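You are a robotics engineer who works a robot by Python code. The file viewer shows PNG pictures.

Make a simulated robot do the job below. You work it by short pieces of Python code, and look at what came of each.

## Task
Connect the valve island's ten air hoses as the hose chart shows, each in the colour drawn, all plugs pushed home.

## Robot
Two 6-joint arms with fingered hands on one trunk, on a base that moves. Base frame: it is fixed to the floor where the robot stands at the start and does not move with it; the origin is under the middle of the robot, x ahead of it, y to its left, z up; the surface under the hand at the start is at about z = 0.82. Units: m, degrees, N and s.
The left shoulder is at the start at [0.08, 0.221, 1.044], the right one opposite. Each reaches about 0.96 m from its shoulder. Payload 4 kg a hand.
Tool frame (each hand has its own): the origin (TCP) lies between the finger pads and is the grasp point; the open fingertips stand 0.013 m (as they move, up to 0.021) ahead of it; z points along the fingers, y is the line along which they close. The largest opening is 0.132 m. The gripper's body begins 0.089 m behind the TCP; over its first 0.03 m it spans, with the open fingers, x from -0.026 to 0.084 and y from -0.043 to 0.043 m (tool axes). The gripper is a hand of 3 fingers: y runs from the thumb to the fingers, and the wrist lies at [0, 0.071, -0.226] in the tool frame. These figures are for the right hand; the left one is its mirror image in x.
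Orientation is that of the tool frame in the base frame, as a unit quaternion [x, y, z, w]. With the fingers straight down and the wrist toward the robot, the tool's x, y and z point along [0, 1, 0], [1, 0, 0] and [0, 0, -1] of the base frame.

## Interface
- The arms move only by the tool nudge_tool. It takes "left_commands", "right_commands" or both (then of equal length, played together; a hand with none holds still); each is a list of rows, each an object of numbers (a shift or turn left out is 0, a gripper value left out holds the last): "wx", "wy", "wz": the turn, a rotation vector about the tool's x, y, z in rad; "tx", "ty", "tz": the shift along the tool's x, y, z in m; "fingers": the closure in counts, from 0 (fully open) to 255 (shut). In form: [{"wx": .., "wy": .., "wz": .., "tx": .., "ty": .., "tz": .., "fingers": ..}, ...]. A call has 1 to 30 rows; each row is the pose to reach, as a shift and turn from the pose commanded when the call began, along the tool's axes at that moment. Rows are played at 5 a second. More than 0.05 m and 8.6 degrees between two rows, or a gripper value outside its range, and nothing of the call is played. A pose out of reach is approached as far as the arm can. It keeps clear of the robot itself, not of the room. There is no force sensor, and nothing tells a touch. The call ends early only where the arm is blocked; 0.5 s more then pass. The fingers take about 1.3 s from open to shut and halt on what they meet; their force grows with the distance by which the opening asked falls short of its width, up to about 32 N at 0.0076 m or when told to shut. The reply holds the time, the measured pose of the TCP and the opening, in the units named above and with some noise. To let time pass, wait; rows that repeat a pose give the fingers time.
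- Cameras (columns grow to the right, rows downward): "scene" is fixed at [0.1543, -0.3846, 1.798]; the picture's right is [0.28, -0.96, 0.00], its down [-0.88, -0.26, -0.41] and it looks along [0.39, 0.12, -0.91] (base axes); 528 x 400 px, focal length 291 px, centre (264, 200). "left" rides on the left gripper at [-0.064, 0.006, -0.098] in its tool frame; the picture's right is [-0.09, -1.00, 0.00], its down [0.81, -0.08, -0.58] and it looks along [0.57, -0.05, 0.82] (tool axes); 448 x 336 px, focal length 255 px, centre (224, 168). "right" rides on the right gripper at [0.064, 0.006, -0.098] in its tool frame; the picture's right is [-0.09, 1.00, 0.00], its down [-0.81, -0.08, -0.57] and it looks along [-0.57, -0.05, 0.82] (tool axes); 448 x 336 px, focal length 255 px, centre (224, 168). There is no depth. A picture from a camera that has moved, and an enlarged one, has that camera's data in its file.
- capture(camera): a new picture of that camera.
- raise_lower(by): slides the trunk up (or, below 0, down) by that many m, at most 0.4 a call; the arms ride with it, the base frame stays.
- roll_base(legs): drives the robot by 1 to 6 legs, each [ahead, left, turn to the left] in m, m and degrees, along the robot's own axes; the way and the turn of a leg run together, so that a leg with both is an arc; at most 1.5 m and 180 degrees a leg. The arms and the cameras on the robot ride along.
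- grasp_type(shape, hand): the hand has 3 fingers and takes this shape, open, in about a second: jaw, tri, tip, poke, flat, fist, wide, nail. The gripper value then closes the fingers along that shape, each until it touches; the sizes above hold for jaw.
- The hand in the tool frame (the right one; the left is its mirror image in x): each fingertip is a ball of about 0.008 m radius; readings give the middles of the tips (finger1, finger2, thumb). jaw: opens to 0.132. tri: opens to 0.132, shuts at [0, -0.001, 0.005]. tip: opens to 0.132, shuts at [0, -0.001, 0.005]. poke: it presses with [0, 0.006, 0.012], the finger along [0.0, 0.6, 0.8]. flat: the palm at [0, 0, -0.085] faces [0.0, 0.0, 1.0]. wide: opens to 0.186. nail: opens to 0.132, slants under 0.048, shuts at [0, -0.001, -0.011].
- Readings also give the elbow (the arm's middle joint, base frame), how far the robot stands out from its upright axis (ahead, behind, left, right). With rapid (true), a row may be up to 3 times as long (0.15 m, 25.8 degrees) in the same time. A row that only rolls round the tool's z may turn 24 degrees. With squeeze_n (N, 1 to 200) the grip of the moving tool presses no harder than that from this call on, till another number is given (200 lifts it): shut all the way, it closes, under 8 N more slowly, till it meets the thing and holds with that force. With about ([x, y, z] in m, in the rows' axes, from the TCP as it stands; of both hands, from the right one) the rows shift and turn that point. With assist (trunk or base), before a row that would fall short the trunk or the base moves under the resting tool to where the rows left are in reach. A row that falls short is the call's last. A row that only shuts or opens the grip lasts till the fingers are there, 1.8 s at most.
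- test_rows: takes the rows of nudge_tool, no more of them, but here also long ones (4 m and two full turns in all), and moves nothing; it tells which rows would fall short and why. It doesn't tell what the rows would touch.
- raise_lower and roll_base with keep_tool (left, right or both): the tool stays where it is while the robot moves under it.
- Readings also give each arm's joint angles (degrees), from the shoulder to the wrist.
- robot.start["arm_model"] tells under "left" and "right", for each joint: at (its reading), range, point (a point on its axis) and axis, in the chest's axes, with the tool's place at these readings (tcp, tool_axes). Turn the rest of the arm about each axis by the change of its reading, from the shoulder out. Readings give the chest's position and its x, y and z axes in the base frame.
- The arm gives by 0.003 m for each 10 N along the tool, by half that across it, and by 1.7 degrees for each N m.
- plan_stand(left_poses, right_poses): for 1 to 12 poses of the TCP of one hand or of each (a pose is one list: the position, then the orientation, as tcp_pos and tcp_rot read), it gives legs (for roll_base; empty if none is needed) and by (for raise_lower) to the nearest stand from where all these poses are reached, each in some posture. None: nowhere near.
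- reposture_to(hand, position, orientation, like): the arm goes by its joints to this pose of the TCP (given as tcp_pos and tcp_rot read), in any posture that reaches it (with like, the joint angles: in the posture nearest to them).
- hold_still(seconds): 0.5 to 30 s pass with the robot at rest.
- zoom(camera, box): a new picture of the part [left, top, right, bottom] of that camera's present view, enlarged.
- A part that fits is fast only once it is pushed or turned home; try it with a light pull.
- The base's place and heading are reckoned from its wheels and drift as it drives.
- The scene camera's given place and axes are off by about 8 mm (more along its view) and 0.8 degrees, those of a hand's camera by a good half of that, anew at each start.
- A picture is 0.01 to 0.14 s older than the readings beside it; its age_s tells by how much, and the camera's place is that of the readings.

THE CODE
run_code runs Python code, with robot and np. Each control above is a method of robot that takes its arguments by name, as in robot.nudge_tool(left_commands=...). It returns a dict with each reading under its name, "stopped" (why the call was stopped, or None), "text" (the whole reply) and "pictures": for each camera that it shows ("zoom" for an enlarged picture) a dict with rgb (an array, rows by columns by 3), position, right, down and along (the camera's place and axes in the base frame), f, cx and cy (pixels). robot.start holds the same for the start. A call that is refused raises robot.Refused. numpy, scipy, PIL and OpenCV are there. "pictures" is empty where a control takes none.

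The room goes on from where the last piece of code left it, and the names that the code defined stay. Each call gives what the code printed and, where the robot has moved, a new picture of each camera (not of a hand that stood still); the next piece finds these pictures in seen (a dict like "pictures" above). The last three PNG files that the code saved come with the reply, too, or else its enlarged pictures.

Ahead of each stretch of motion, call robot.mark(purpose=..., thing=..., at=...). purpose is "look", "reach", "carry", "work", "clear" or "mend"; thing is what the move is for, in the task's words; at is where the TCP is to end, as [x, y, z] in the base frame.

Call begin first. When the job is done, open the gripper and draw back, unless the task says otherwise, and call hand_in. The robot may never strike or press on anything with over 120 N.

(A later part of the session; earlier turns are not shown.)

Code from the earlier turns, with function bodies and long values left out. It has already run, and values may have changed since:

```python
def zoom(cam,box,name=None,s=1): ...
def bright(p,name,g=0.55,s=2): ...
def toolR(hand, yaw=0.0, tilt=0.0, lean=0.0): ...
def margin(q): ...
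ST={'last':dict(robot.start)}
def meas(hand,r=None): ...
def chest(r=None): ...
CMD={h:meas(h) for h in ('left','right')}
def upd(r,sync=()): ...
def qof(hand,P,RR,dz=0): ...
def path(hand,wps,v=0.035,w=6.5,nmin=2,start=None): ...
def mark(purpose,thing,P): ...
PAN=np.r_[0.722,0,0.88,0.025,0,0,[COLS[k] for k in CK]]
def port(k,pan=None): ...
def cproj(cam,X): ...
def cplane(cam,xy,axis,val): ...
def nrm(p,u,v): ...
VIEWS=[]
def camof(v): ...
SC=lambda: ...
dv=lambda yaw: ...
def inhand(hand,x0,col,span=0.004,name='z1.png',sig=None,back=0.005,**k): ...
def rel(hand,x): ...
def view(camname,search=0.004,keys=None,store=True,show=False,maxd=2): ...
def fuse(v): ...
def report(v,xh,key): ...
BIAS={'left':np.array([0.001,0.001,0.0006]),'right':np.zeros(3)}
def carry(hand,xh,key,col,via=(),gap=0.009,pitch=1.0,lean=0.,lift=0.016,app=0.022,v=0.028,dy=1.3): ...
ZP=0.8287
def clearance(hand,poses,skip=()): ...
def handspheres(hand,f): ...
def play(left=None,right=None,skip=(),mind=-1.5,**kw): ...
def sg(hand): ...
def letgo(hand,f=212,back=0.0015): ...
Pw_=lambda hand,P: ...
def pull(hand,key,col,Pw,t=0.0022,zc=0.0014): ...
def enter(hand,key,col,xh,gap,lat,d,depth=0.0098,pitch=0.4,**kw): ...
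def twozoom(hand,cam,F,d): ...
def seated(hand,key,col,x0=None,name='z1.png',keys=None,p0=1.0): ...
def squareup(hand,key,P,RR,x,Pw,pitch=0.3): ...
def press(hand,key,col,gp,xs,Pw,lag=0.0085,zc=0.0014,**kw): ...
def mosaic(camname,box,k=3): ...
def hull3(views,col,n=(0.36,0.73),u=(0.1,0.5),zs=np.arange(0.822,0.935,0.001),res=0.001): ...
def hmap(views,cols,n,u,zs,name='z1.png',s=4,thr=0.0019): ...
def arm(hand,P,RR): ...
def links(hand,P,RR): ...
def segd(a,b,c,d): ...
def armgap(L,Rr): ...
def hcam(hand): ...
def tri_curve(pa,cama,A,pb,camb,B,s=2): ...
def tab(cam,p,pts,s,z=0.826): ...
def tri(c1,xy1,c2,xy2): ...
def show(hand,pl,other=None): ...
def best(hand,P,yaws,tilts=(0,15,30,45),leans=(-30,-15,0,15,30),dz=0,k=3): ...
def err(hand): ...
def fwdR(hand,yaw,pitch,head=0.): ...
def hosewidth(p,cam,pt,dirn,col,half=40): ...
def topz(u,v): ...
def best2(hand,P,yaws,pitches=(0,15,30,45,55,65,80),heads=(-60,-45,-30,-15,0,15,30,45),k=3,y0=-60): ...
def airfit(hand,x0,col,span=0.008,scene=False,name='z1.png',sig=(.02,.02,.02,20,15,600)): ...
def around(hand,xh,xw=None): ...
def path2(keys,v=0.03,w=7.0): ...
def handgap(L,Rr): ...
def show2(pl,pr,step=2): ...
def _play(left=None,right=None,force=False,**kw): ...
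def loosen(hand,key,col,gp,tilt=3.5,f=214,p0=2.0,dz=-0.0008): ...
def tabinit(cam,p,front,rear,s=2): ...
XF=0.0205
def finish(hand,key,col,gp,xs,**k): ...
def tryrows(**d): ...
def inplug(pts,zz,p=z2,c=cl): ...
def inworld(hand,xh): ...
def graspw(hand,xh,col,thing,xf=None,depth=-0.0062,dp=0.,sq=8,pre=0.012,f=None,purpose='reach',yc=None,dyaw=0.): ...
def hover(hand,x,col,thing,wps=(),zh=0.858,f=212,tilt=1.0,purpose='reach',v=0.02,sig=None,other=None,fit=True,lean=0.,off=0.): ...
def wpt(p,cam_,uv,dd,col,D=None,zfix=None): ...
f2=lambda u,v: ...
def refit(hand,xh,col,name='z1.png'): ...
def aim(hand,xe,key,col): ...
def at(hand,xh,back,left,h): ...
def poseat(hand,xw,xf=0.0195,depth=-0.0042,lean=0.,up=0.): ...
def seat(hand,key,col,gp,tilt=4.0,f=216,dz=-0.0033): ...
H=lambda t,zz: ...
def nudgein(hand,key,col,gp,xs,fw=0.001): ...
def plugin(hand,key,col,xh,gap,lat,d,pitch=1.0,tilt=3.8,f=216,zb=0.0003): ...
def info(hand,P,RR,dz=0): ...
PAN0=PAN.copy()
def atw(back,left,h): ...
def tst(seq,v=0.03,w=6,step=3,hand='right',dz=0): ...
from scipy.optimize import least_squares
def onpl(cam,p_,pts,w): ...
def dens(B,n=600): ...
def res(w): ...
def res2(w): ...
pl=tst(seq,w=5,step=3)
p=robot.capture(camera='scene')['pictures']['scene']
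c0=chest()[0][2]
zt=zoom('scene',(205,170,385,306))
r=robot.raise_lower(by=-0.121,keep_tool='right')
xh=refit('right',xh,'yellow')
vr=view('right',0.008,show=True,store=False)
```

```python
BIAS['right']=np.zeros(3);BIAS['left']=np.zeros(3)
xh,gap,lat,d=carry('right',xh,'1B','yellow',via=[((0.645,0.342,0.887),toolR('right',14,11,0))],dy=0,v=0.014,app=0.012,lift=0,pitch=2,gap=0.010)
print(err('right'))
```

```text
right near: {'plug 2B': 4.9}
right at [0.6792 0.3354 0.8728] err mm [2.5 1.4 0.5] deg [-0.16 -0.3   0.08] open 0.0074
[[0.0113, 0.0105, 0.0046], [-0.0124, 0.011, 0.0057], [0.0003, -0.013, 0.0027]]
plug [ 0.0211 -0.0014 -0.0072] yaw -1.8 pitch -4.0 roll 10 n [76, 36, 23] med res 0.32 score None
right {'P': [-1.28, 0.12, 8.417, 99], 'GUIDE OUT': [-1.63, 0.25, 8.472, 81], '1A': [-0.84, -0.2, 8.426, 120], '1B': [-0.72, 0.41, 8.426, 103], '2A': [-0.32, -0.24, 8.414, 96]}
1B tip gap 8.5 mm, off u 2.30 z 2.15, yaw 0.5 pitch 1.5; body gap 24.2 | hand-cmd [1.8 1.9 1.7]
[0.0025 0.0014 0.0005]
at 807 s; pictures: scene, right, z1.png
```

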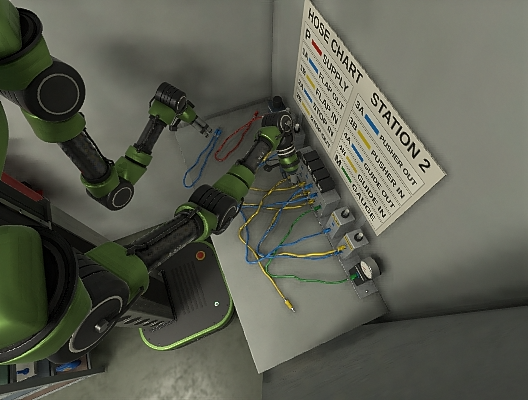

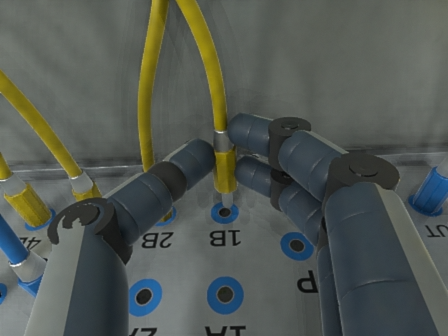

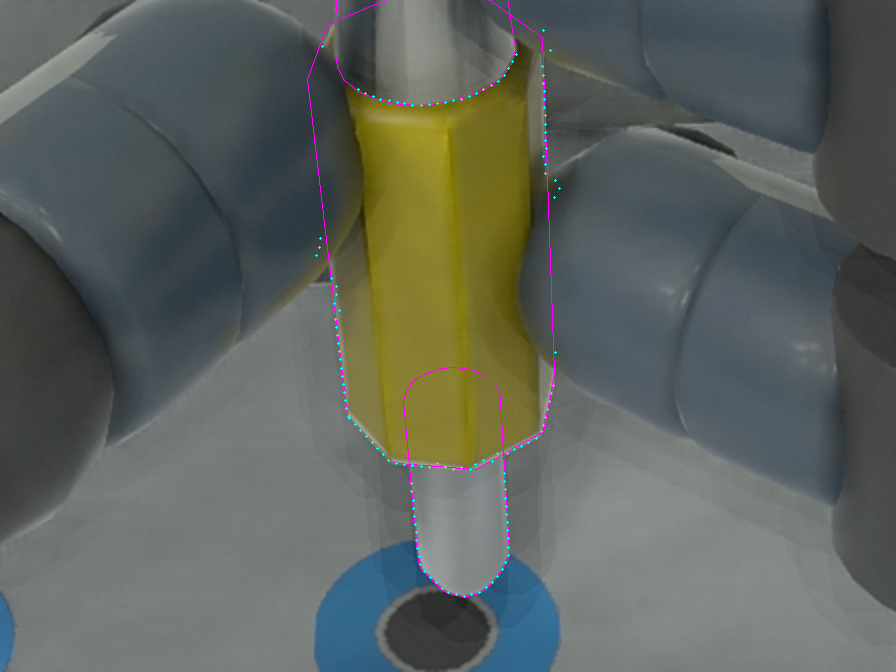

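```python
def regfit(v):
    cam=camof(v);ks=list(v['obs'])
    f_=lambda t:np.concatenate([(cproj(cam,port(k)+t*1e-3)-v['obs'][k])*140 for k in ks])
    s=least_squares(f_,np.zeros(3));print('shift mm',s.x.round(2),'res',np.abs(s.fun).max().round(2),'by ring size',[round(float((8.5/v['info'][k][2]-1)*(port(k)[0]-cam[0][0])*1e3),2) for k in ks]);return s.x*1e-3
v=view('right',0.004,store=False);fuse(v);t_=regfit(v)
old=[u for u in VIEWS if u['cam']=='right' and u['clock']<700][-6:]
PANn=PAN.copy();PAN[:]=PAN0
for u in old:
    if len(u['obs'])>=3: print(round(u['clock']),list(u['obs']),end=' ');regfit(u)
PAN[:]=PANn
```

```text
shift mm [ 0.82 -0.62 -0.89] res 0.2 by ring size [1.18, 0.35, 1.07, 1.01, 1.24]
525 ['P', 'FLAP OUT', '2A', '3A', '4A'] shift mm [ 0.02 -0.   -0.02] res 0.09 by ring size [1.17, -0.05, -1.39, -0.67, 0.22]
525 ['P', 'FLAP OUT', '2A', '3A', '4A'] shift mm [ 0.02 -0.   -0.02] res 0.09 by ring size [1.17, -0.03, -1.39, -0.64, 0.22]
at 807 s; pictures: 1847_zoom.png, 1848_zoom.png, 1849_zoom.png
```

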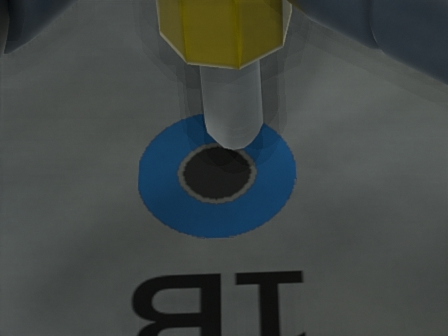

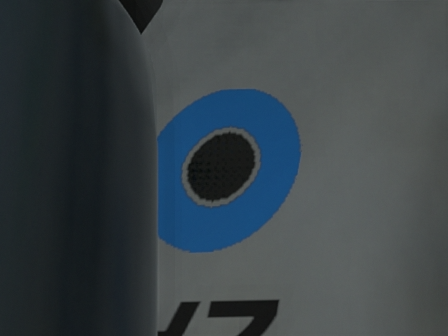

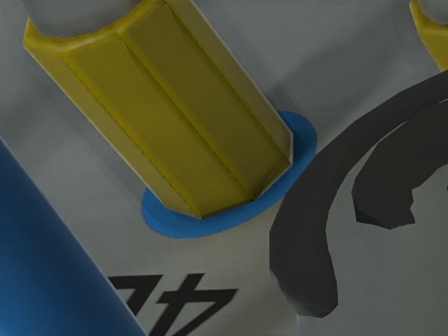

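```python
PAN[0]+=0.0009;PAN[6:]-=0.0006;PAN[2]-=0.0006
gap,lat,d=report(v,xh,'1B')
BIAS['right']=np.array([0.002,0.0016,0.001])
gp,xs,Pw=enter('right','1B','yellow',xh,gap,lat-[0,0,0.0003],d,pitch=1.5)
```

```text
1B tip gap 8.5 mm, off u 2.30 z 2.18, yaw 0.5 pitch 1.5; body gap 24.2 | hand-cmd [2.7 1.3 1.1]
right near: {'island': 9.1, 'valves': 12.2, 'plug 2B': 2.7}
right at [0.6958 0.3322 0.8714] err mm [0.8 0.5 1. ] deg [-0.31 -0.24  0.1 ] open 0.0077
[[0.0113, 0.0105, 0.0046], [-0.0114, 0.0125, 0.0066], [0.0003, -0.013, 0.0027]]
1B body gap 7.0 mm off [-0.2 -0.3] yaw 2.0 pitch 4.0 nfer 23 ring (8.494, 68) | in hand [21.7 -0.5 -7.4] [ 0.  -1.3] hand-socket [-29.3  -0.1   5. ] hand-cmd [1.  0.1 1.1]
at 809 s; pictures: scene, right, z1.png
```

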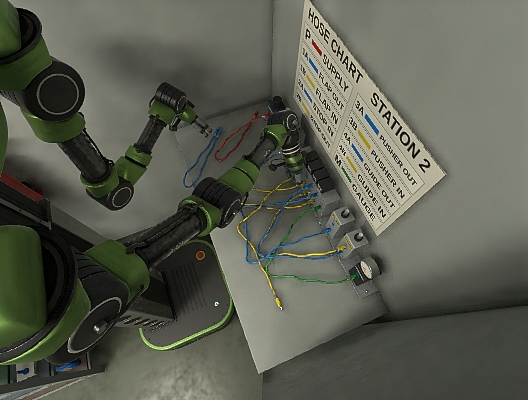

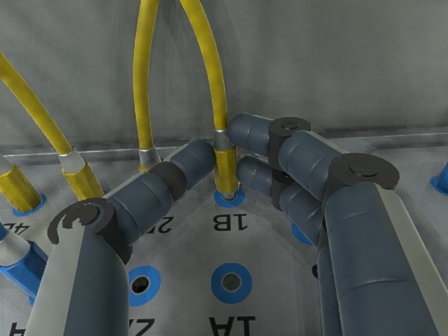

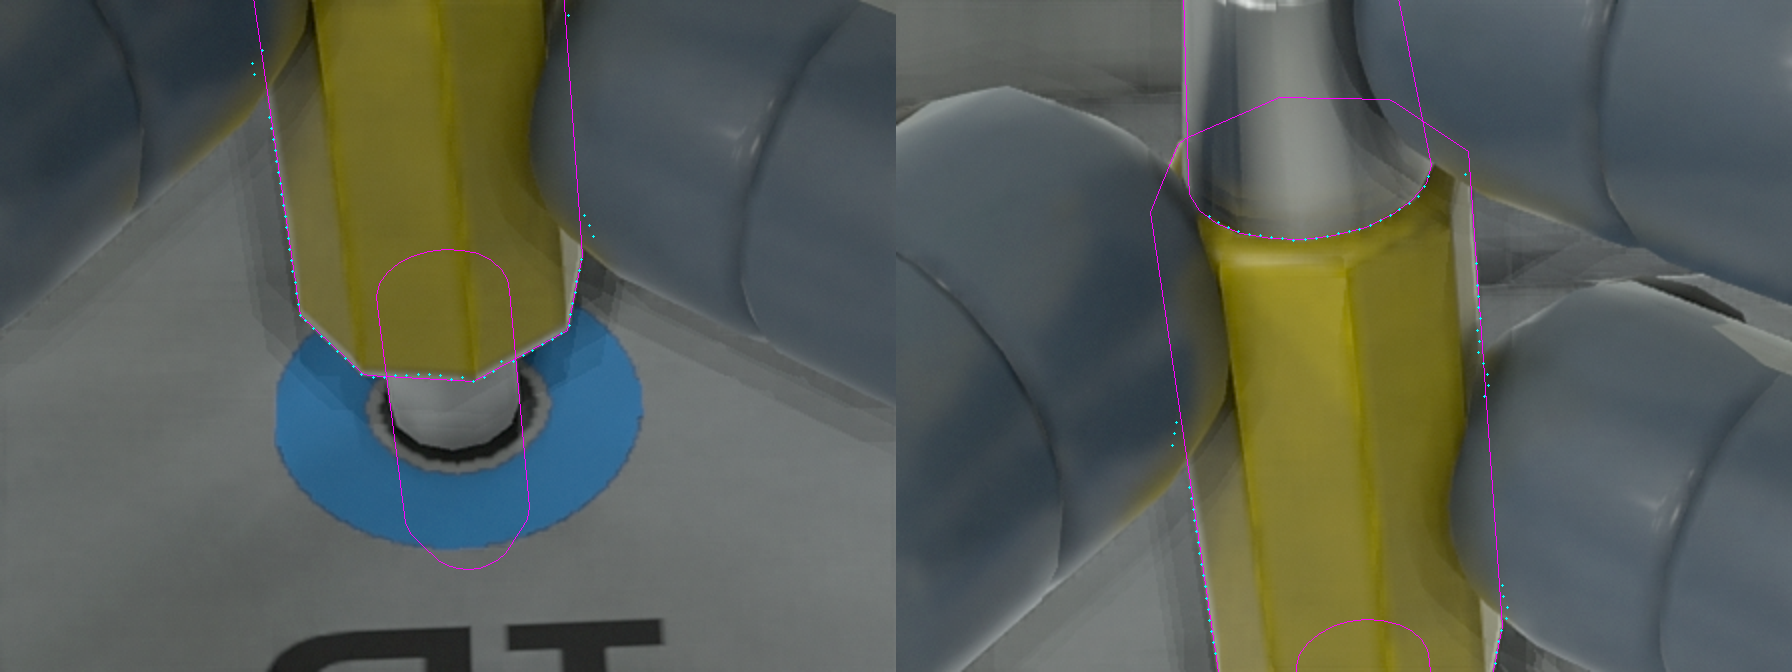

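```python
BIAS['right']=np.array([0.001,0.0004,0.001])
gp,xs,Pw=seat('right','1B','yellow',gp,tilt=3.8,dz=-0.003,f=220)
```

```text
right near: {'island': 9.1, 'valves': 8.4, 'plug 2B': -0.2}
right at [0.6938 0.3326 0.8681] err mm [ 1.6 -0.2  1.8] deg [-0.02 -0.25 -0.23] open 0.0193
1B body gap 6.6 mm off [-0.5 -0.2] yaw 3.4 pitch 2.7 nfer 28 ring (8.499, 68) | in hand [25.  -1.6 -2.8] [ 1.1 -1.3] hand-socket [-31.7   0.5   0.8] hand-cmd [ 1.5 -0.3  1.1]
at home: {'island': 2.7, 'valves': 7.8, 'plug 2B': 5.0}
right near: {'island': -3.6, 'valves': 4.2, 'plug 2B': -0.4}
right at [0.7014 0.3326 0.8683] err mm [-6.6 -0.7 -2.6] deg [-0.16  0.57 -0.33] open 0.0076
[[0.0122, 0.0064, 0.0049], [-0.0118, 0.0094, 0.0052], [0.0001, -0.0133, 0.0025]]
1B body gap -0.7 mm off [-0.2  0.1] yaw 1.4 pitch 0.0 nfer 25 ring (8.508, 68) | in hand [24.  -1.8 -3.5] [-0.9 -3.2] hand-socket [-23.5   1.1   2.2] hand-cmd [-6.1 -0.3 -2.2]
right near: {'island': -2.4, 'valves': 5.3, 'plug 2B': 3.8}
right at [0.6998 0.3341 0.8689] err mm [ 2.1  0.6 -0.6] deg [-0.06 -0.15 -0.33] open 0.0078
1B body gap -0.7 mm off [-0.1  0.1] yaw 1.1 pitch -0.6 nfer 26 ring (8.516, 68) | in hand [24.9 -1.9 -4.2] [-1.1 -4.5] hand-socket [-24.4   1.2   2.6] hand-cmd [ 3.2 -0.4 -0.4]
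DONE 1B
at 816 s; pictures: scene, right, z1.png, z2.png
```

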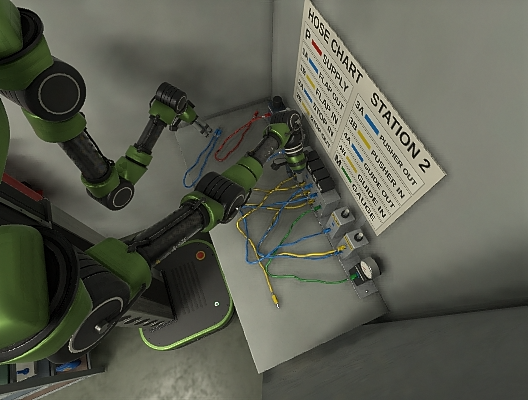

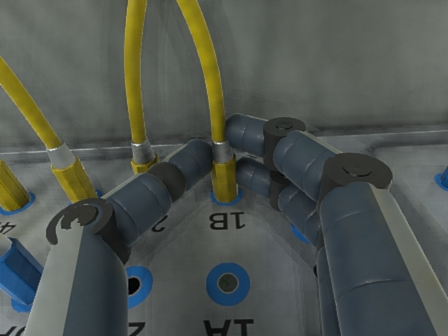

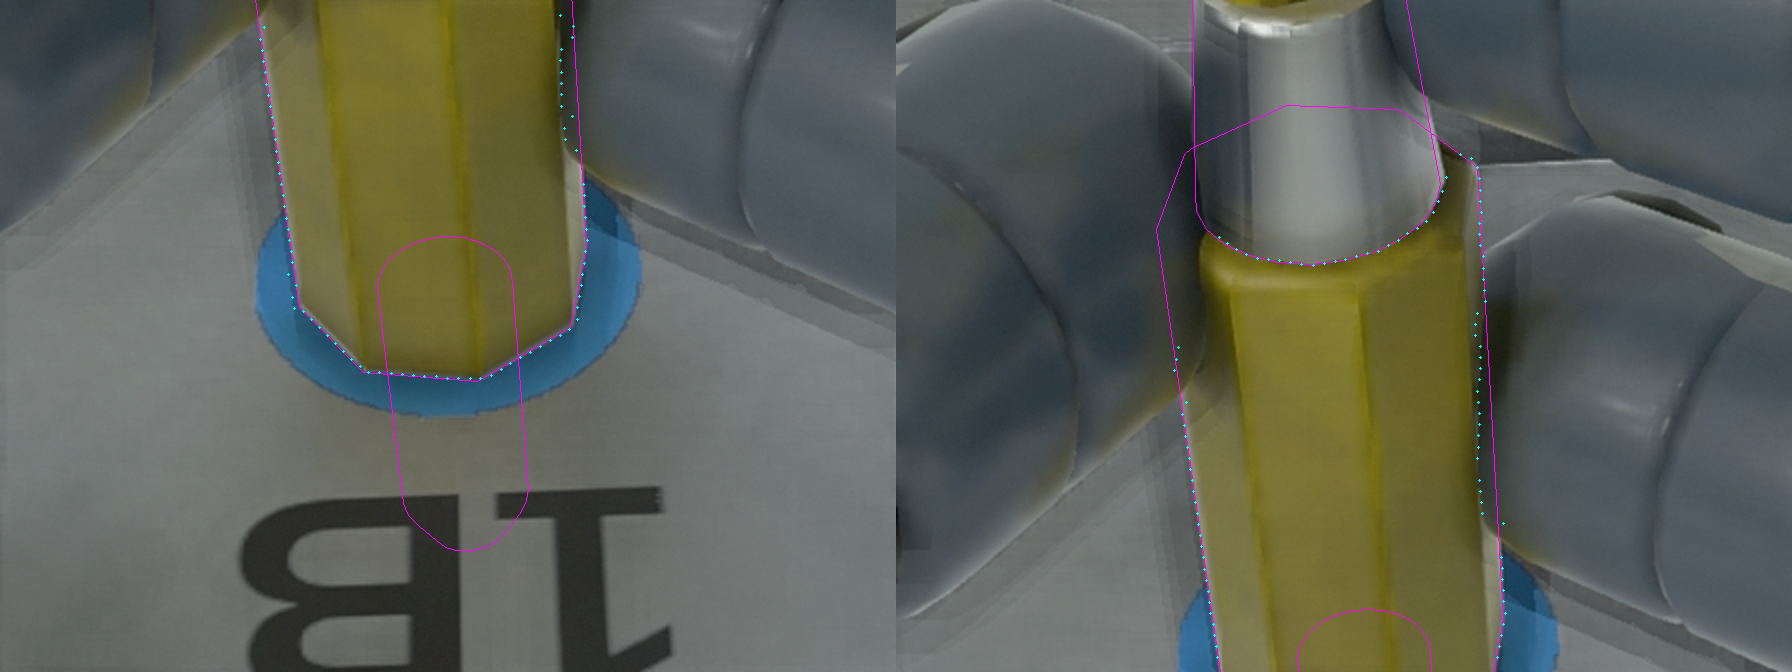

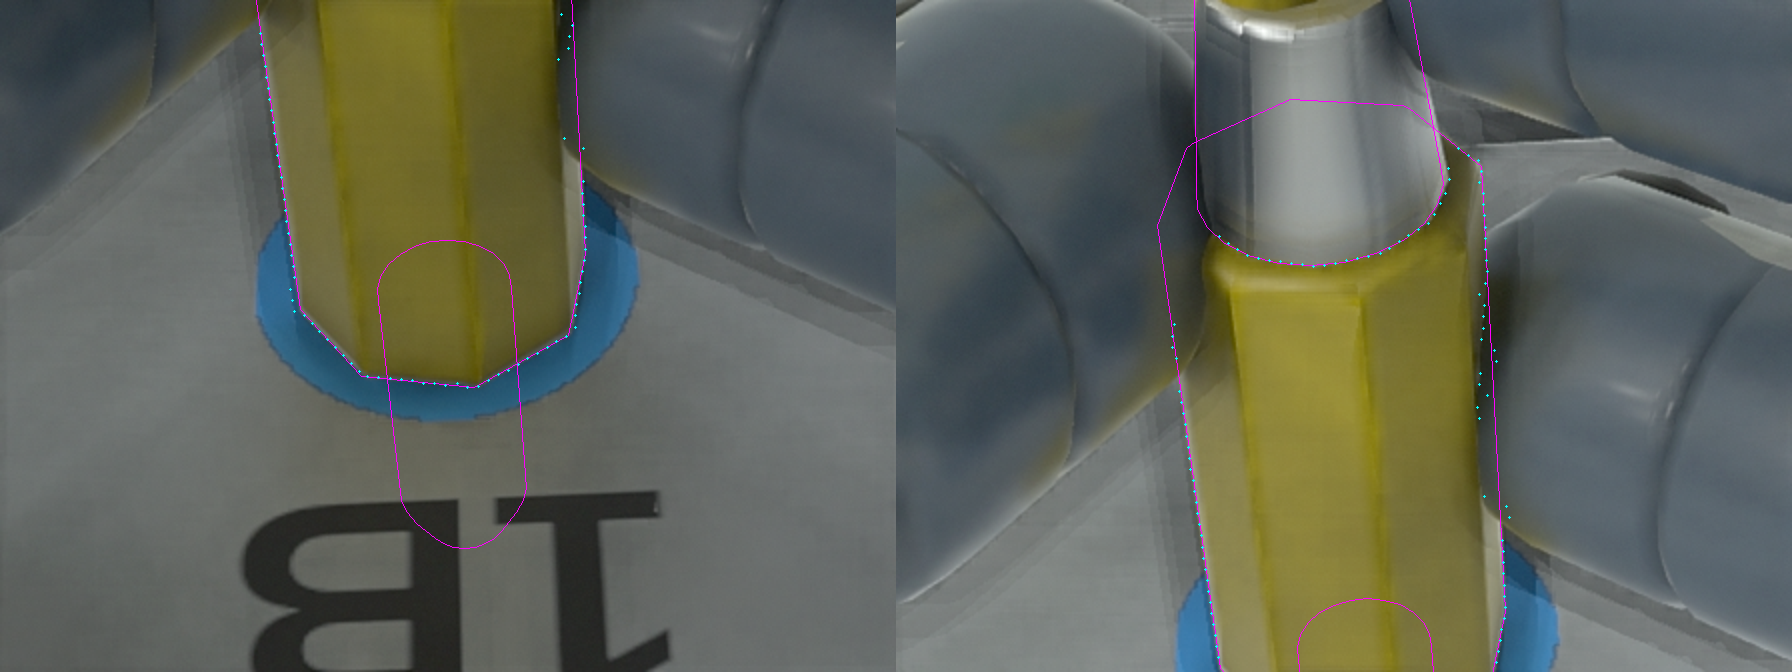

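```python
SHF=np.array([-0.0009,-0.0029,-0.0006]);cs=SC();csS=(cs[0]+SHF,cs[1])
zt=zoom('scene',(215,195,365,309));bright(zt,'z2.png',0.7,2)
```

```text
at 816 s; pictures: z2.png
```

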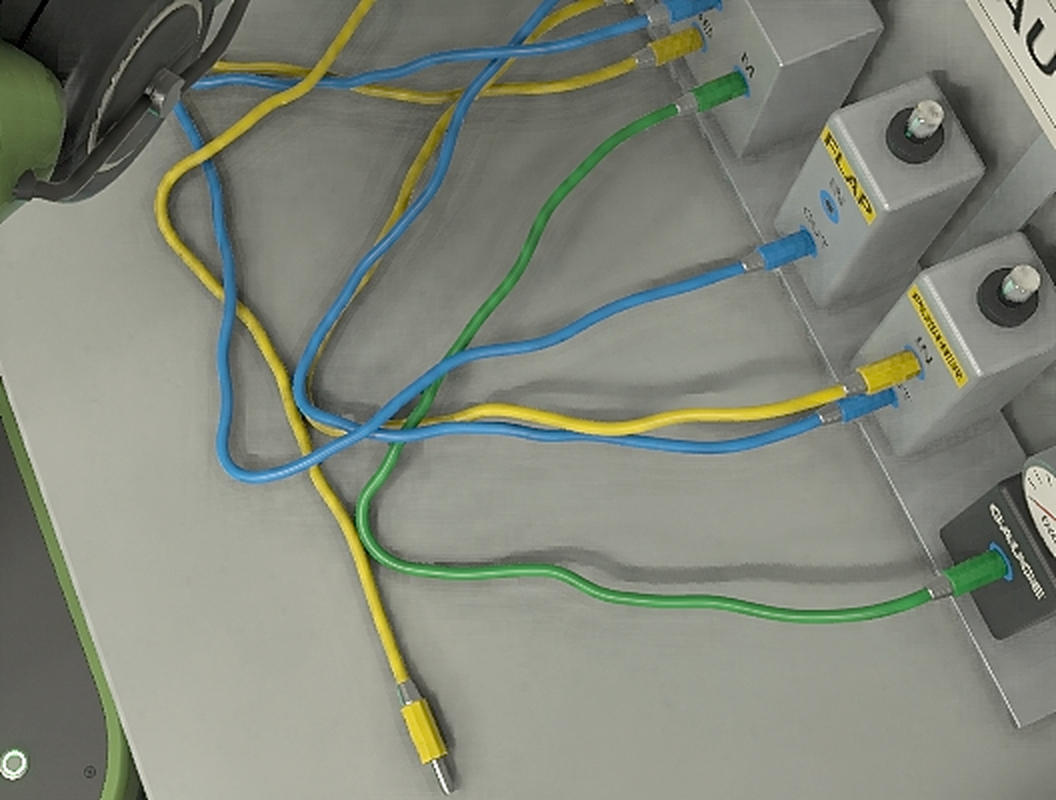

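```python
a=cplane(csS,nrm(zt,433/2,757/2),2,ZP);b=cplane(csS,nrm(zt,413/2,703/2),2,ZP);xB=np.r_[a,np.degrees(np.arctan2(*(a-b)[[1,0]])),0,0];print(xB)
tab(csS,zt,[(163,210),(232,300),(310,470),(362,530),(298,400),(240,475)],2,0.828)
c0=chest()[0][2];g=np.r_[(xB[:3]-XF*dv(xB[3]))[:2],0.835]
for zc in (1.587,1.55,1.50):
    print(zc,[(y,t,l,(lambda i:i and (i[0],i[1][4]))(info('right',g+[0,0,h],toolR('right',y,t,l),zc-c0))) for y,t,l,h in [(-86,1,0,0),(-78,1,0,0),(-84,1,6,0.023),(-80,20,15,0.08),(-70,26,15,0.11)]])
print(info('right',np.array([0.70,0.1,0.922]),toolR('right',2,3,0),1.585-c0))
```

```text
[  0.4618  -0.0417   0.8287 -92.6521   0.       0.    ]
(163, 210) [0.443 0.252 0.828]
(232, 300) [0.458 0.194 0.828]
(310, 470) [0.461 0.1   0.828]
(362, 530) [0.473 0.064 0.828]
(298, 400) [0.469 0.134 0.828]
(240, 475) [0.429 0.111 0.828]
1.587 [(-86, 1, 0, (7, -108.0)), (-78, 1, 0, (8, -107.0)), (-84, 1, 6, (7, -108.0)), (-80, 20, 15, (7, -108.0)), (-70, 26, 15, (6, -109.0))]
1.55 [(-86, 1, 0, (-1, -116.0)), (-78, 1, 0, (1, -114.0)), (-84, 1, 6, (0, -115.0)), (-80, 20, 15, (1, -114.0)), (-70, 26, 15, (0, -115.0))]
1.5 [(-86, 1, 0, (-9, -124.0)), (-78, 1, 0, (-8, -123.0)), (-84, 1, 6, (-8, -123.0)), (-80, 20, 15, (-7, -122.0)), (-70, 26, 15, (-7, -122.0))]
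(33, [-15.0, 33.0, 39.0, -40.0, -82.0, -67.0], 'elbow', [0.38, 0.09, 1.29], 'wrist', [0.69, 0.17, 1.15])
at 816 s; pictures: none, as the robot has not moved
```

```python
wps=letgo('right',220)
P0,R0=CMD['right']
pl=path('right',wps+[(P0+[-0.022,0.004,0.036],toolR('right',2,8,0),214,0.012)])
print(min(margin(qof('right',P_,R_)) for P_,R_,f_ in pl))
r=play(right=pl,skip=['plug 1B'],mind=-3)
print(ST['last']['trunk travel left (down, up)'])
mark('reach','yellow hose plug',[0.462,-0.02,0.86])
r=robot.raise_lower(by=0.2);upd(r,('left','right'));print(chest()[0],meas('right')[0],meas('left')[0],r['trunk travel left (down, up)'])
```

```text
right near: {'island': 5.3, 'valves': 7.6, 'plug 2B': 2.0, 'plug 1B': 0.9}
right at [0.7009 0.3343 0.8695] err mm [1.7 0.9 0. ] deg [-0.07 -0.15 -0.08] open 0.0184
2.633718449692921
right near: {'island': 5.5, 'valves': 12.1, 'plug 2B': 4.5}
right at [0.6792 0.3369 0.9071] err mm [ 1.9 -0.6  1.6] deg [-0.18 -0.16 -0.03] open 0.0201
[-0.636, 0.204]
[0.0786 0.2525 1.5836] [0.6786 0.3371 1.1049] [0.4624 0.6515 1.0802] [-0.836, 0.004]
at 821 s; pictures: scene, right, left
```

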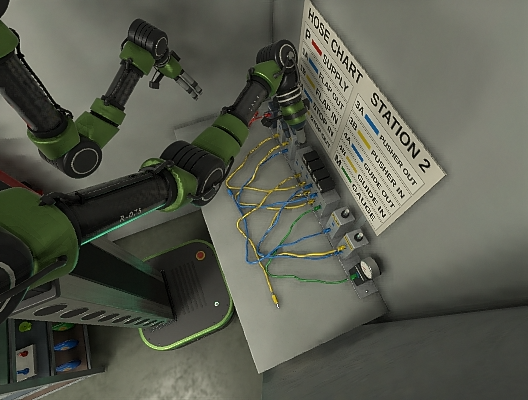

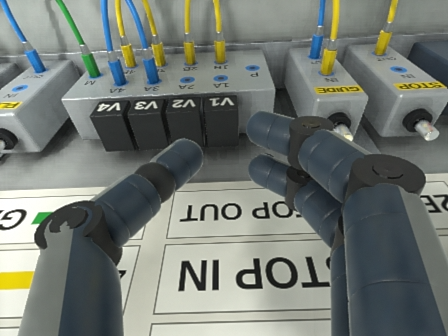

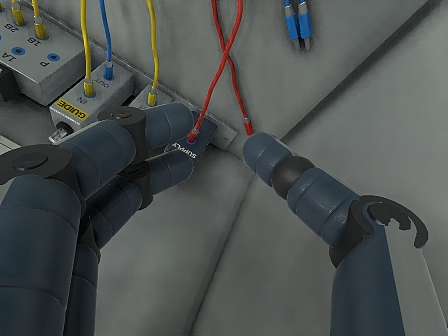

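```python
BIAS['right']=np.zeros(3);BIAS['left']=np.zeros(3)
wps=[(np.array([0.60,0.17,0.985]),toolR('right',-25,12,12),212,0.04),(np.array([0.50,0.015,0.89]),toolR('right',-70,4,8),212,0.035)]
g=xB[:3]-XF*dv(xB[3]);pl=path('right',wps+[(np.r_[g[:2],0.856],toolR('right',-90,1,3),212,0.02)])
print([round(margin(qof('right',P_,R_))) for P_,R_,f_ in pl],clearance('right',pl));t=tryrows(right=pl);print(t)
if t.startswith('every'):
    mark('reach','yellow hose plug',pl[-1][0]);r=play(right=pl)
    xh=inhand('right',rel('right',xB),'yellow',span=0.008,sig=[.02,.02,.002,20,1.5,600],back=0.008);xw=inworld('right',xh);print(xw)
```

```text
[2, 2, 2, 2, 3, 5, 6, 5, 5, 4, 4, 4, 4, 4, 4, 4, 4, 3] {}
every row is in reach
right fingertips at the last pose, as now bent (base frame): [[0.296, -0.379, 0.852], [0.278, -0.394, 0.852], [0.264, -0.358, 0.851]]
right at [ 0.4608 -0.0205  0.858 ] err mm [-2.   0.8  2. ] deg [ 0.18  0.   -0.03] open 0.0201
plug [ 0.0203 -0.0003 -0.0305] yaw -0.4 pitch -0.4 roll -3 n [133, 45, 26] med res 0.26 score 0.95
[  0.462   -0.0412   0.8279 -90.4379   0.3873  -3.1735]
at 826 s; pictures: scene, right, z1.png
```

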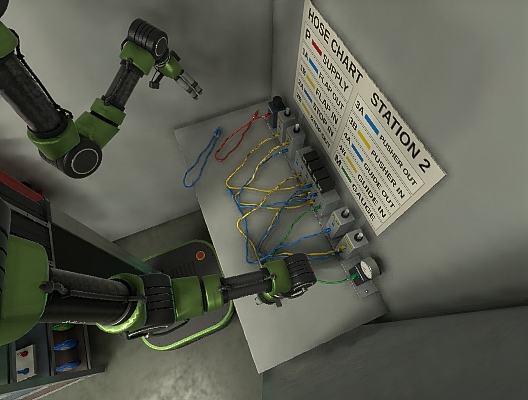

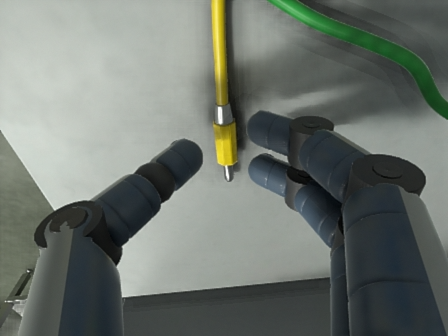

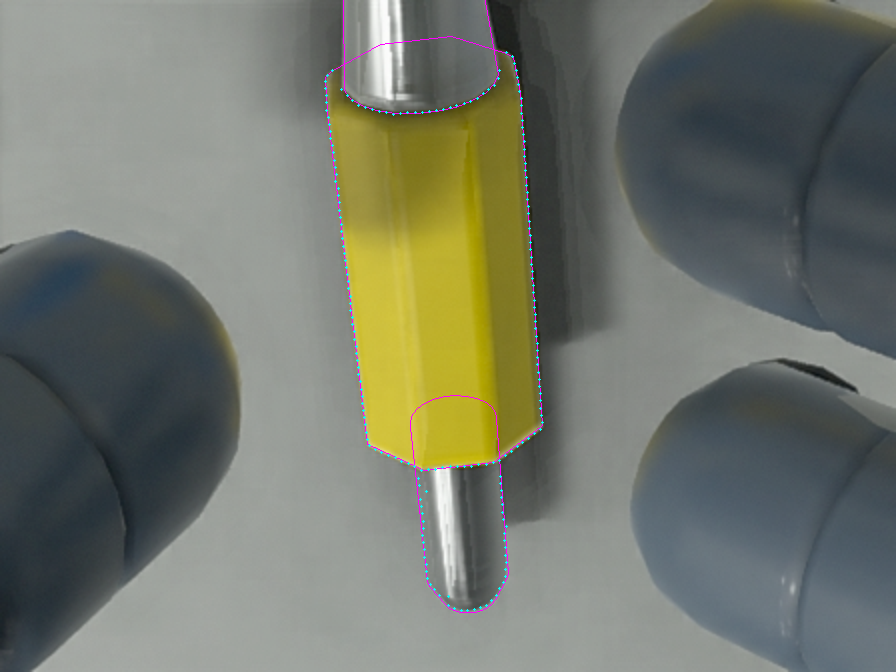

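```python
e=err('right');Rg=toolR('right',-89,1,0.5)
g=atw(0.021,0.0007,0.0050)
pl=path('right',[(g+[0,0,0.012],Rg,212,0.012),(g,Rg,212,0.006)]);print(min(margin(qof('right',P_,R_)) for P_,R_,f_ in pl))
mark('reach','yellow hose plug',g)
r=play(right=pl+[(g,Rg,255)]*2,squeeze_n=8);print(r['right_fingertips'])
xh=inhand('right',[0.021,-0.0007,-0.0068,-1,-1,xh[5]],'yellow',span=0.004,dyaw=8,sig=[.01,.01,.001,10,1,600])
seq=[((0.463,-0.017,0.850),-88,7,4,0.007),((0.478,-0.005,0.905),-80,22,13,0.014),((0.53,0.02,0.945),-64,30,14,0.018),((0.60,0.07,0.955),-38,28,7,0.018),((0.642,0.098,0.942),-14,16,2,0.014)]
pl=tst(seq,w=4.5,step=3);print(clearance('right',pl),min(margin(qof('right',P_,R_)) for P_,R_,f_ in pl))
```

```text
4.058380092248285
right at [ 0.4667 -0.0203  0.835 ] err mm [1.8 0.6 4.1] deg [ 0.3  -0.09 -0.01] open 0.0105
[[0.012, 0.0089, 0.0038], [-0.012, 0.0112, 0.0048], [0.0006, -0.0164, 0.004]]
plug [ 0.0203 -0.0029 -0.0068] yaw -1.6 pitch -0.6 roll -3 n [122, 39, 25] med res 0.51 score 0.9
[ 0.464 -0.021  0.833] (7, [6.0, 5.0, 64.0, -7.0, -108.0, -7.0], 'elbow', [0.23, 0.02, 1.21], 'wrist', [0.53, -0.01, 1.06])
[ 0.463 -0.016  0.854] (6, [2.0, 0.0, 74.0, -10.0, -109.0, -2.0], 'elbow', [0.19, 0.03, 1.21], 'wrist', [0.51, 0.02, 1.08])
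[ 0.473 -0.008  0.894] (5, [-6.0, -5.0, 86.0, -16.0, -110.0, 5.0], 'elbow', [0.16, 0.03, 1.21], 'wrist', [0.49, 0.07, 1.12])
[0.504 0.007 0.931] (4, [-13.0, -5.0, 91.0, -24.0, -111.0, 3.0], 'elbow', [0.16, 0.03, 1.21], 'wrist', [0.49, 0.11, 1.14])
[0.545 0.03  0.948] (5, [-17.0, -1.0, 88.0, -31.0, -110.0, -5.0], 'elbow', [0.18, 0.04, 1.21], 'wrist', [0.51, 0.14, 1.15])
[0.581 0.056 0.954] (8, [-19.0, 3.0, 84.0, -36.0, -107.0, -17.0], 'elbow', [0.21, 0.05, 1.21], 'wrist', [0.53, 0.16, 1.16])
[0.609 0.076 0.955] (12, [-20.0, 7.0, 80.0, -39.0, -103.0, -30.0], 'elbow', [0.23, 0.06, 1.22], 'wrist', [0.55, 0.17, 1.16])
[0.63  0.091 0.949] (17, [-19.0, 11.0, 75.0, -39.0, -98.0, -43.0], 'elbow', [0.26, 0.07, 1.22], 'wrist', [0.58, 0.18, 1.16])
[0.642 0.098 0.942] (21, [-18.0, 14.0, 71.0, -40.0, -94.0, -52.0], 'elbow', [0.28, 0.07, 1.23], 'wrist', [0.6, 0.17, 1.16])
[0.642 0.098 0.942] (21, [-18.0, 14.0, 71.0, -40.0, -94.0, -52.0], 'elbow', [0.28, 0.07, 1.23], 'wrist', [0.6, 0.17, 1.16])
25 every row is in reach
{} 3.6789513330205352
at 828 s; pictures: scene, right, z1.png
```

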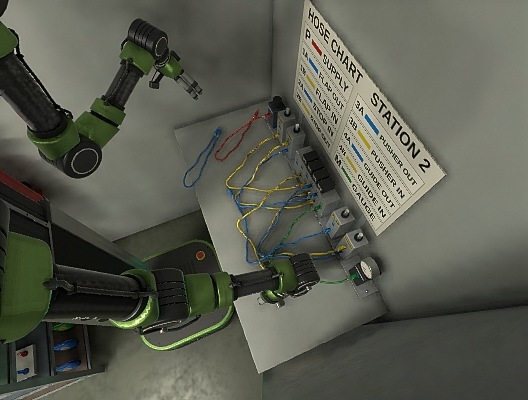

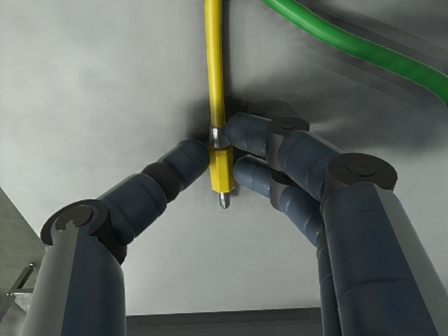

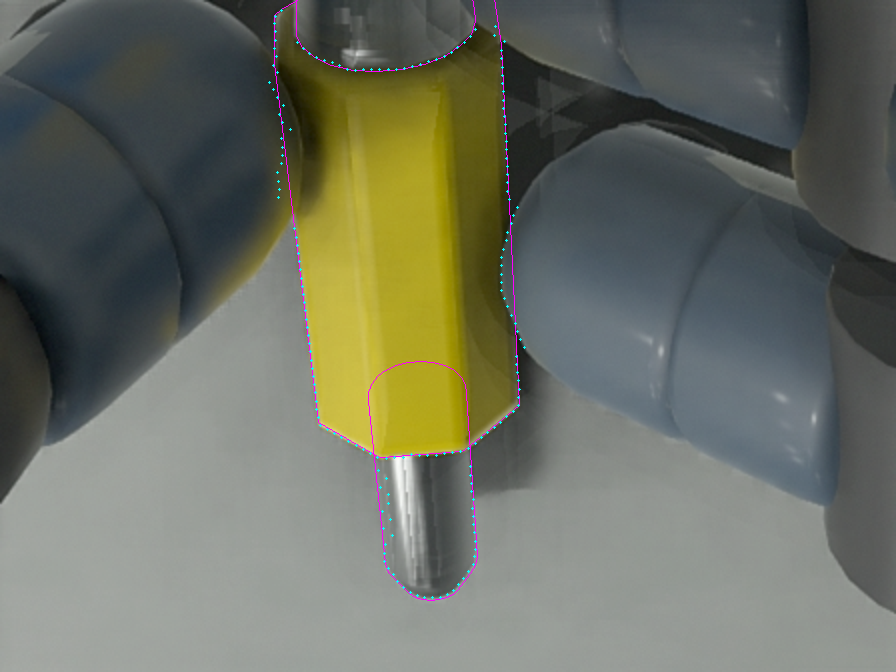

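```python
P0,R0=CMD['right'];mark('carry','yellow hose plug to FLAP IN',[0.68,0.10,0.92])
r=play(right=[(P0+[0,0,h],R0,255) for h in (0.0012,0.002,0.003,0.006,0.011)]);print(r['right_fingertips'])
xh=refit('right',np.r_[0.0203,-0.002,-0.0068,-2,-1,xh[5]],'yellow')
```

```text
right at [ 0.4652 -0.0185  0.8426] err mm [0.4 2.4 0.7] deg [ 0.33  0.02 -0.01] open 0.0087
[[0.012, 0.0089, 0.0038], [-0.0124, 0.0092, 0.0046], [0.0002, -0.0135, 0.0028]]
plug [ 0.0206 -0.0027 -0.0074] yaw -3.0 pitch -0.7 roll -4 n [93, 39, 25] med res 0.46 score None
at 830 s; pictures: scene, right, z1.png
```

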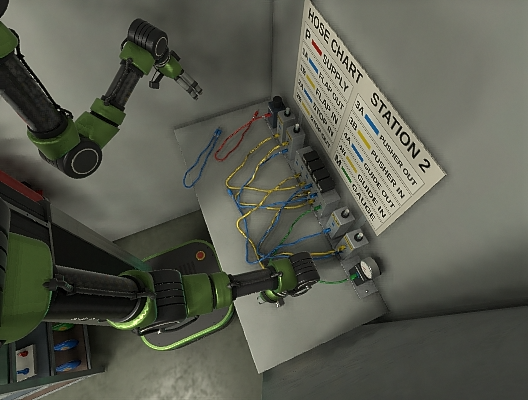

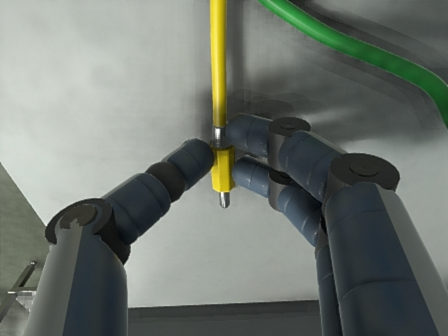

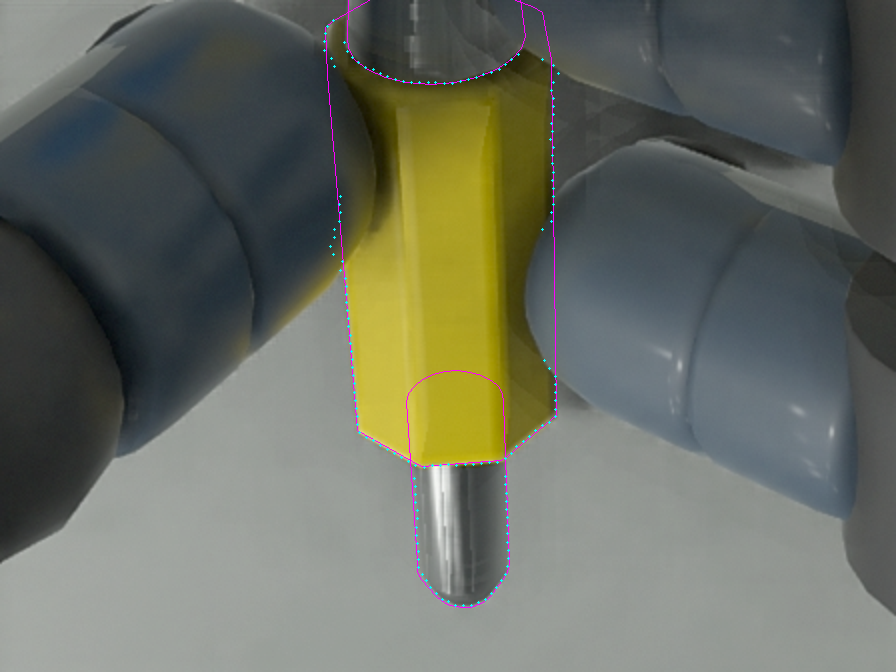

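```python
g2=P0+[-0.0008,0,0.0013];Rg=toolR('right',-90,1,-1.5)
mark('mend','yellow hose plug',g2)
r=play(right=[(P0+[0,0,0.006],R0,255),(g2+[0,0,0.001],Rg,255),(g2+[0,0,0.001],Rg,221),(g2,Rg,221)]);print(r['right_fingertips'])
xh=refit('right',xh,'yellow')
```

```text
right at [ 0.4646 -0.0198  0.8351] err mm [0.5 1.2 2.9] deg [-0.14 -0.25 -0.11] open 0.0184
[[0.0117, 0.0169, 0.0056], [-0.0118, 0.0172, 0.0055], [0.0002, -0.0189, 0.0041]]
plug [ 0.0204 -0.0014 -0.0072] yaw -1.0 pitch -1.3 roll 2 n [129, 40, 28] med res 0.23 score None
at 831 s; pictures: scene, right, z1.png
```

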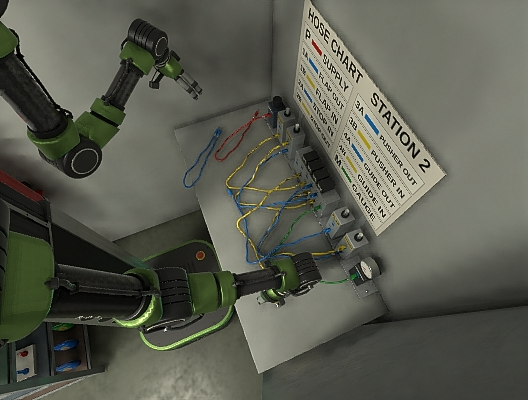

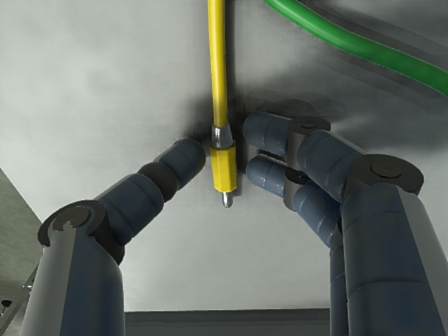

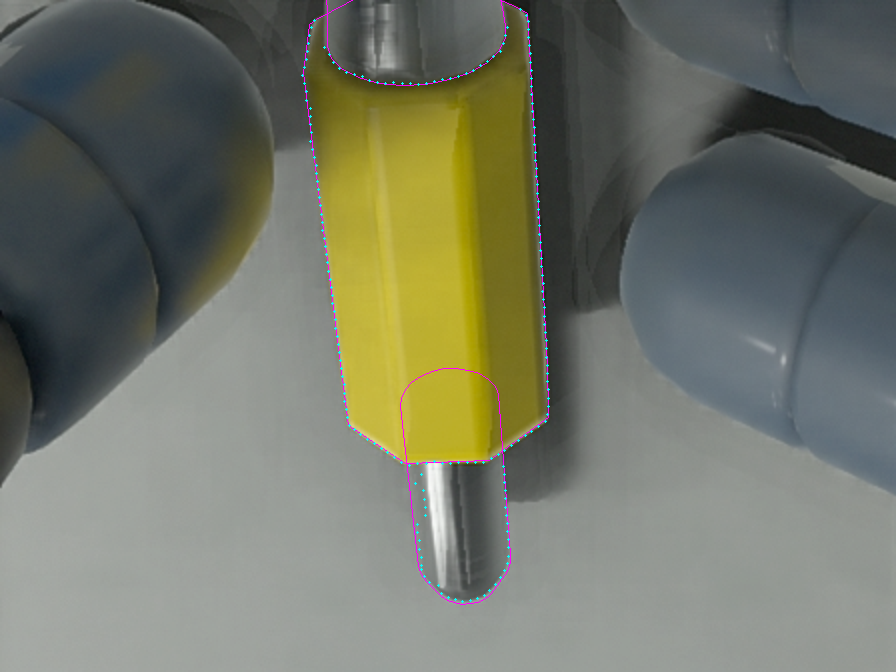

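```python
P0,R0=CMD['right'];mark('reach','yellow hose plug',P0)
r=play(right=[(P0+[0,0,0.0004],R0,255)]*3,squeeze_n=9);print(r['right_fingertips'])
xh=refit('right',xh,'yellow',name='z2.png')
```

```text
right at [ 0.4646 -0.0188  0.8345] err mm [0.5 2.2 1.9] deg [-0.14 -0.25 -0.11] open 0.0076
[[0.0124, 0.0111, 0.0044], [-0.0117, 0.0122, 0.0044], [-0.0007, -0.012, 0.0039]]
plug [ 0.0203  0.0001 -0.0072] yaw -2.0 pitch -0.7 roll -2 n [88, 39, 23] med res 0.47 score None
at 833 s; pictures: scene, right, z2.png
```

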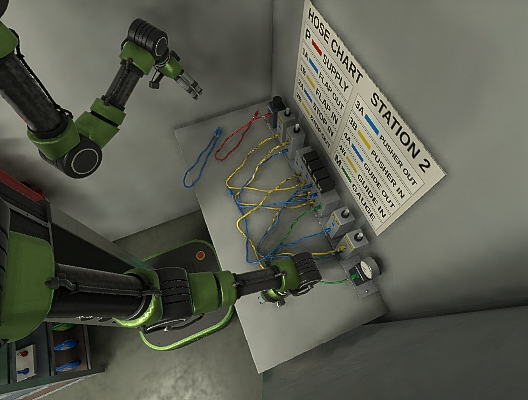

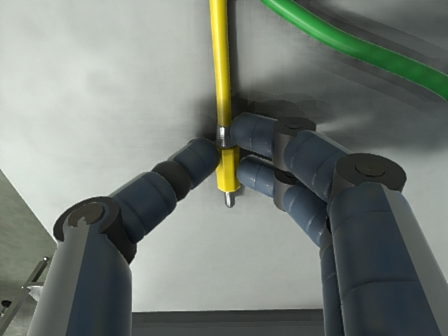

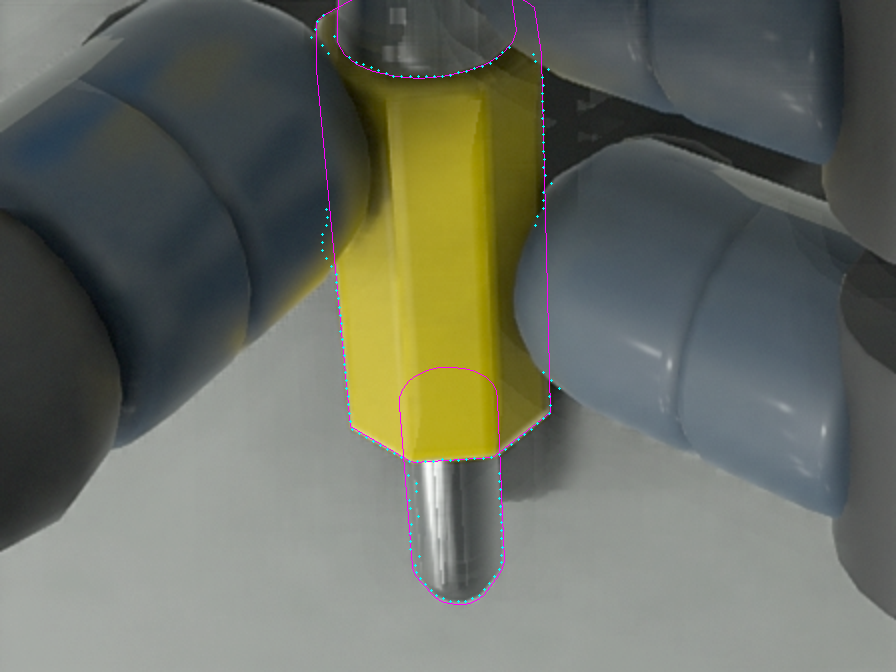

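```python
seq=[((0.463,-0.017,0.850),-89,8,3,0.007),((0.474,-0.003,0.905),-82,25,12,0.014),((0.525,0.022,0.948),-66,33,13,0.016)]
pl=path('right',[(np.array(s[0]),toolR('right',*s[1:4]),255,s[4]) for s in seq],w=4.5);print(min(margin(qof('right',P_,R_)) for P_,R_,f_ in pl))
mark('carry','yellow hose plug to FLAP IN',[0.68,0.10,0.92])
r=play(right=pl);print(r['right_fingertips'])
zt=zoom('scene',(205,170,385,306));bright(zt,'z2.png',0.7,2)
xh=refit('right',xh,'yellow')
```

```text
1.8435900385926942
right at [0.5259 0.0232 0.9497] err mm [0.9 1.2 1.7] deg [-0.    0.13  0.04] open 0.0073
[[0.0124, 0.0111, 0.0044], [-0.0117, 0.0122, 0.0044], [0.0002, -0.0114, 0.0049]]
plug [ 0.0203  0.0002 -0.0078] yaw -1.7 pitch -1.3 roll -2 n [83, 38, 23] med res 0.46 score None
at 836 s; pictures: scene, right, z2.png, z1.png
```

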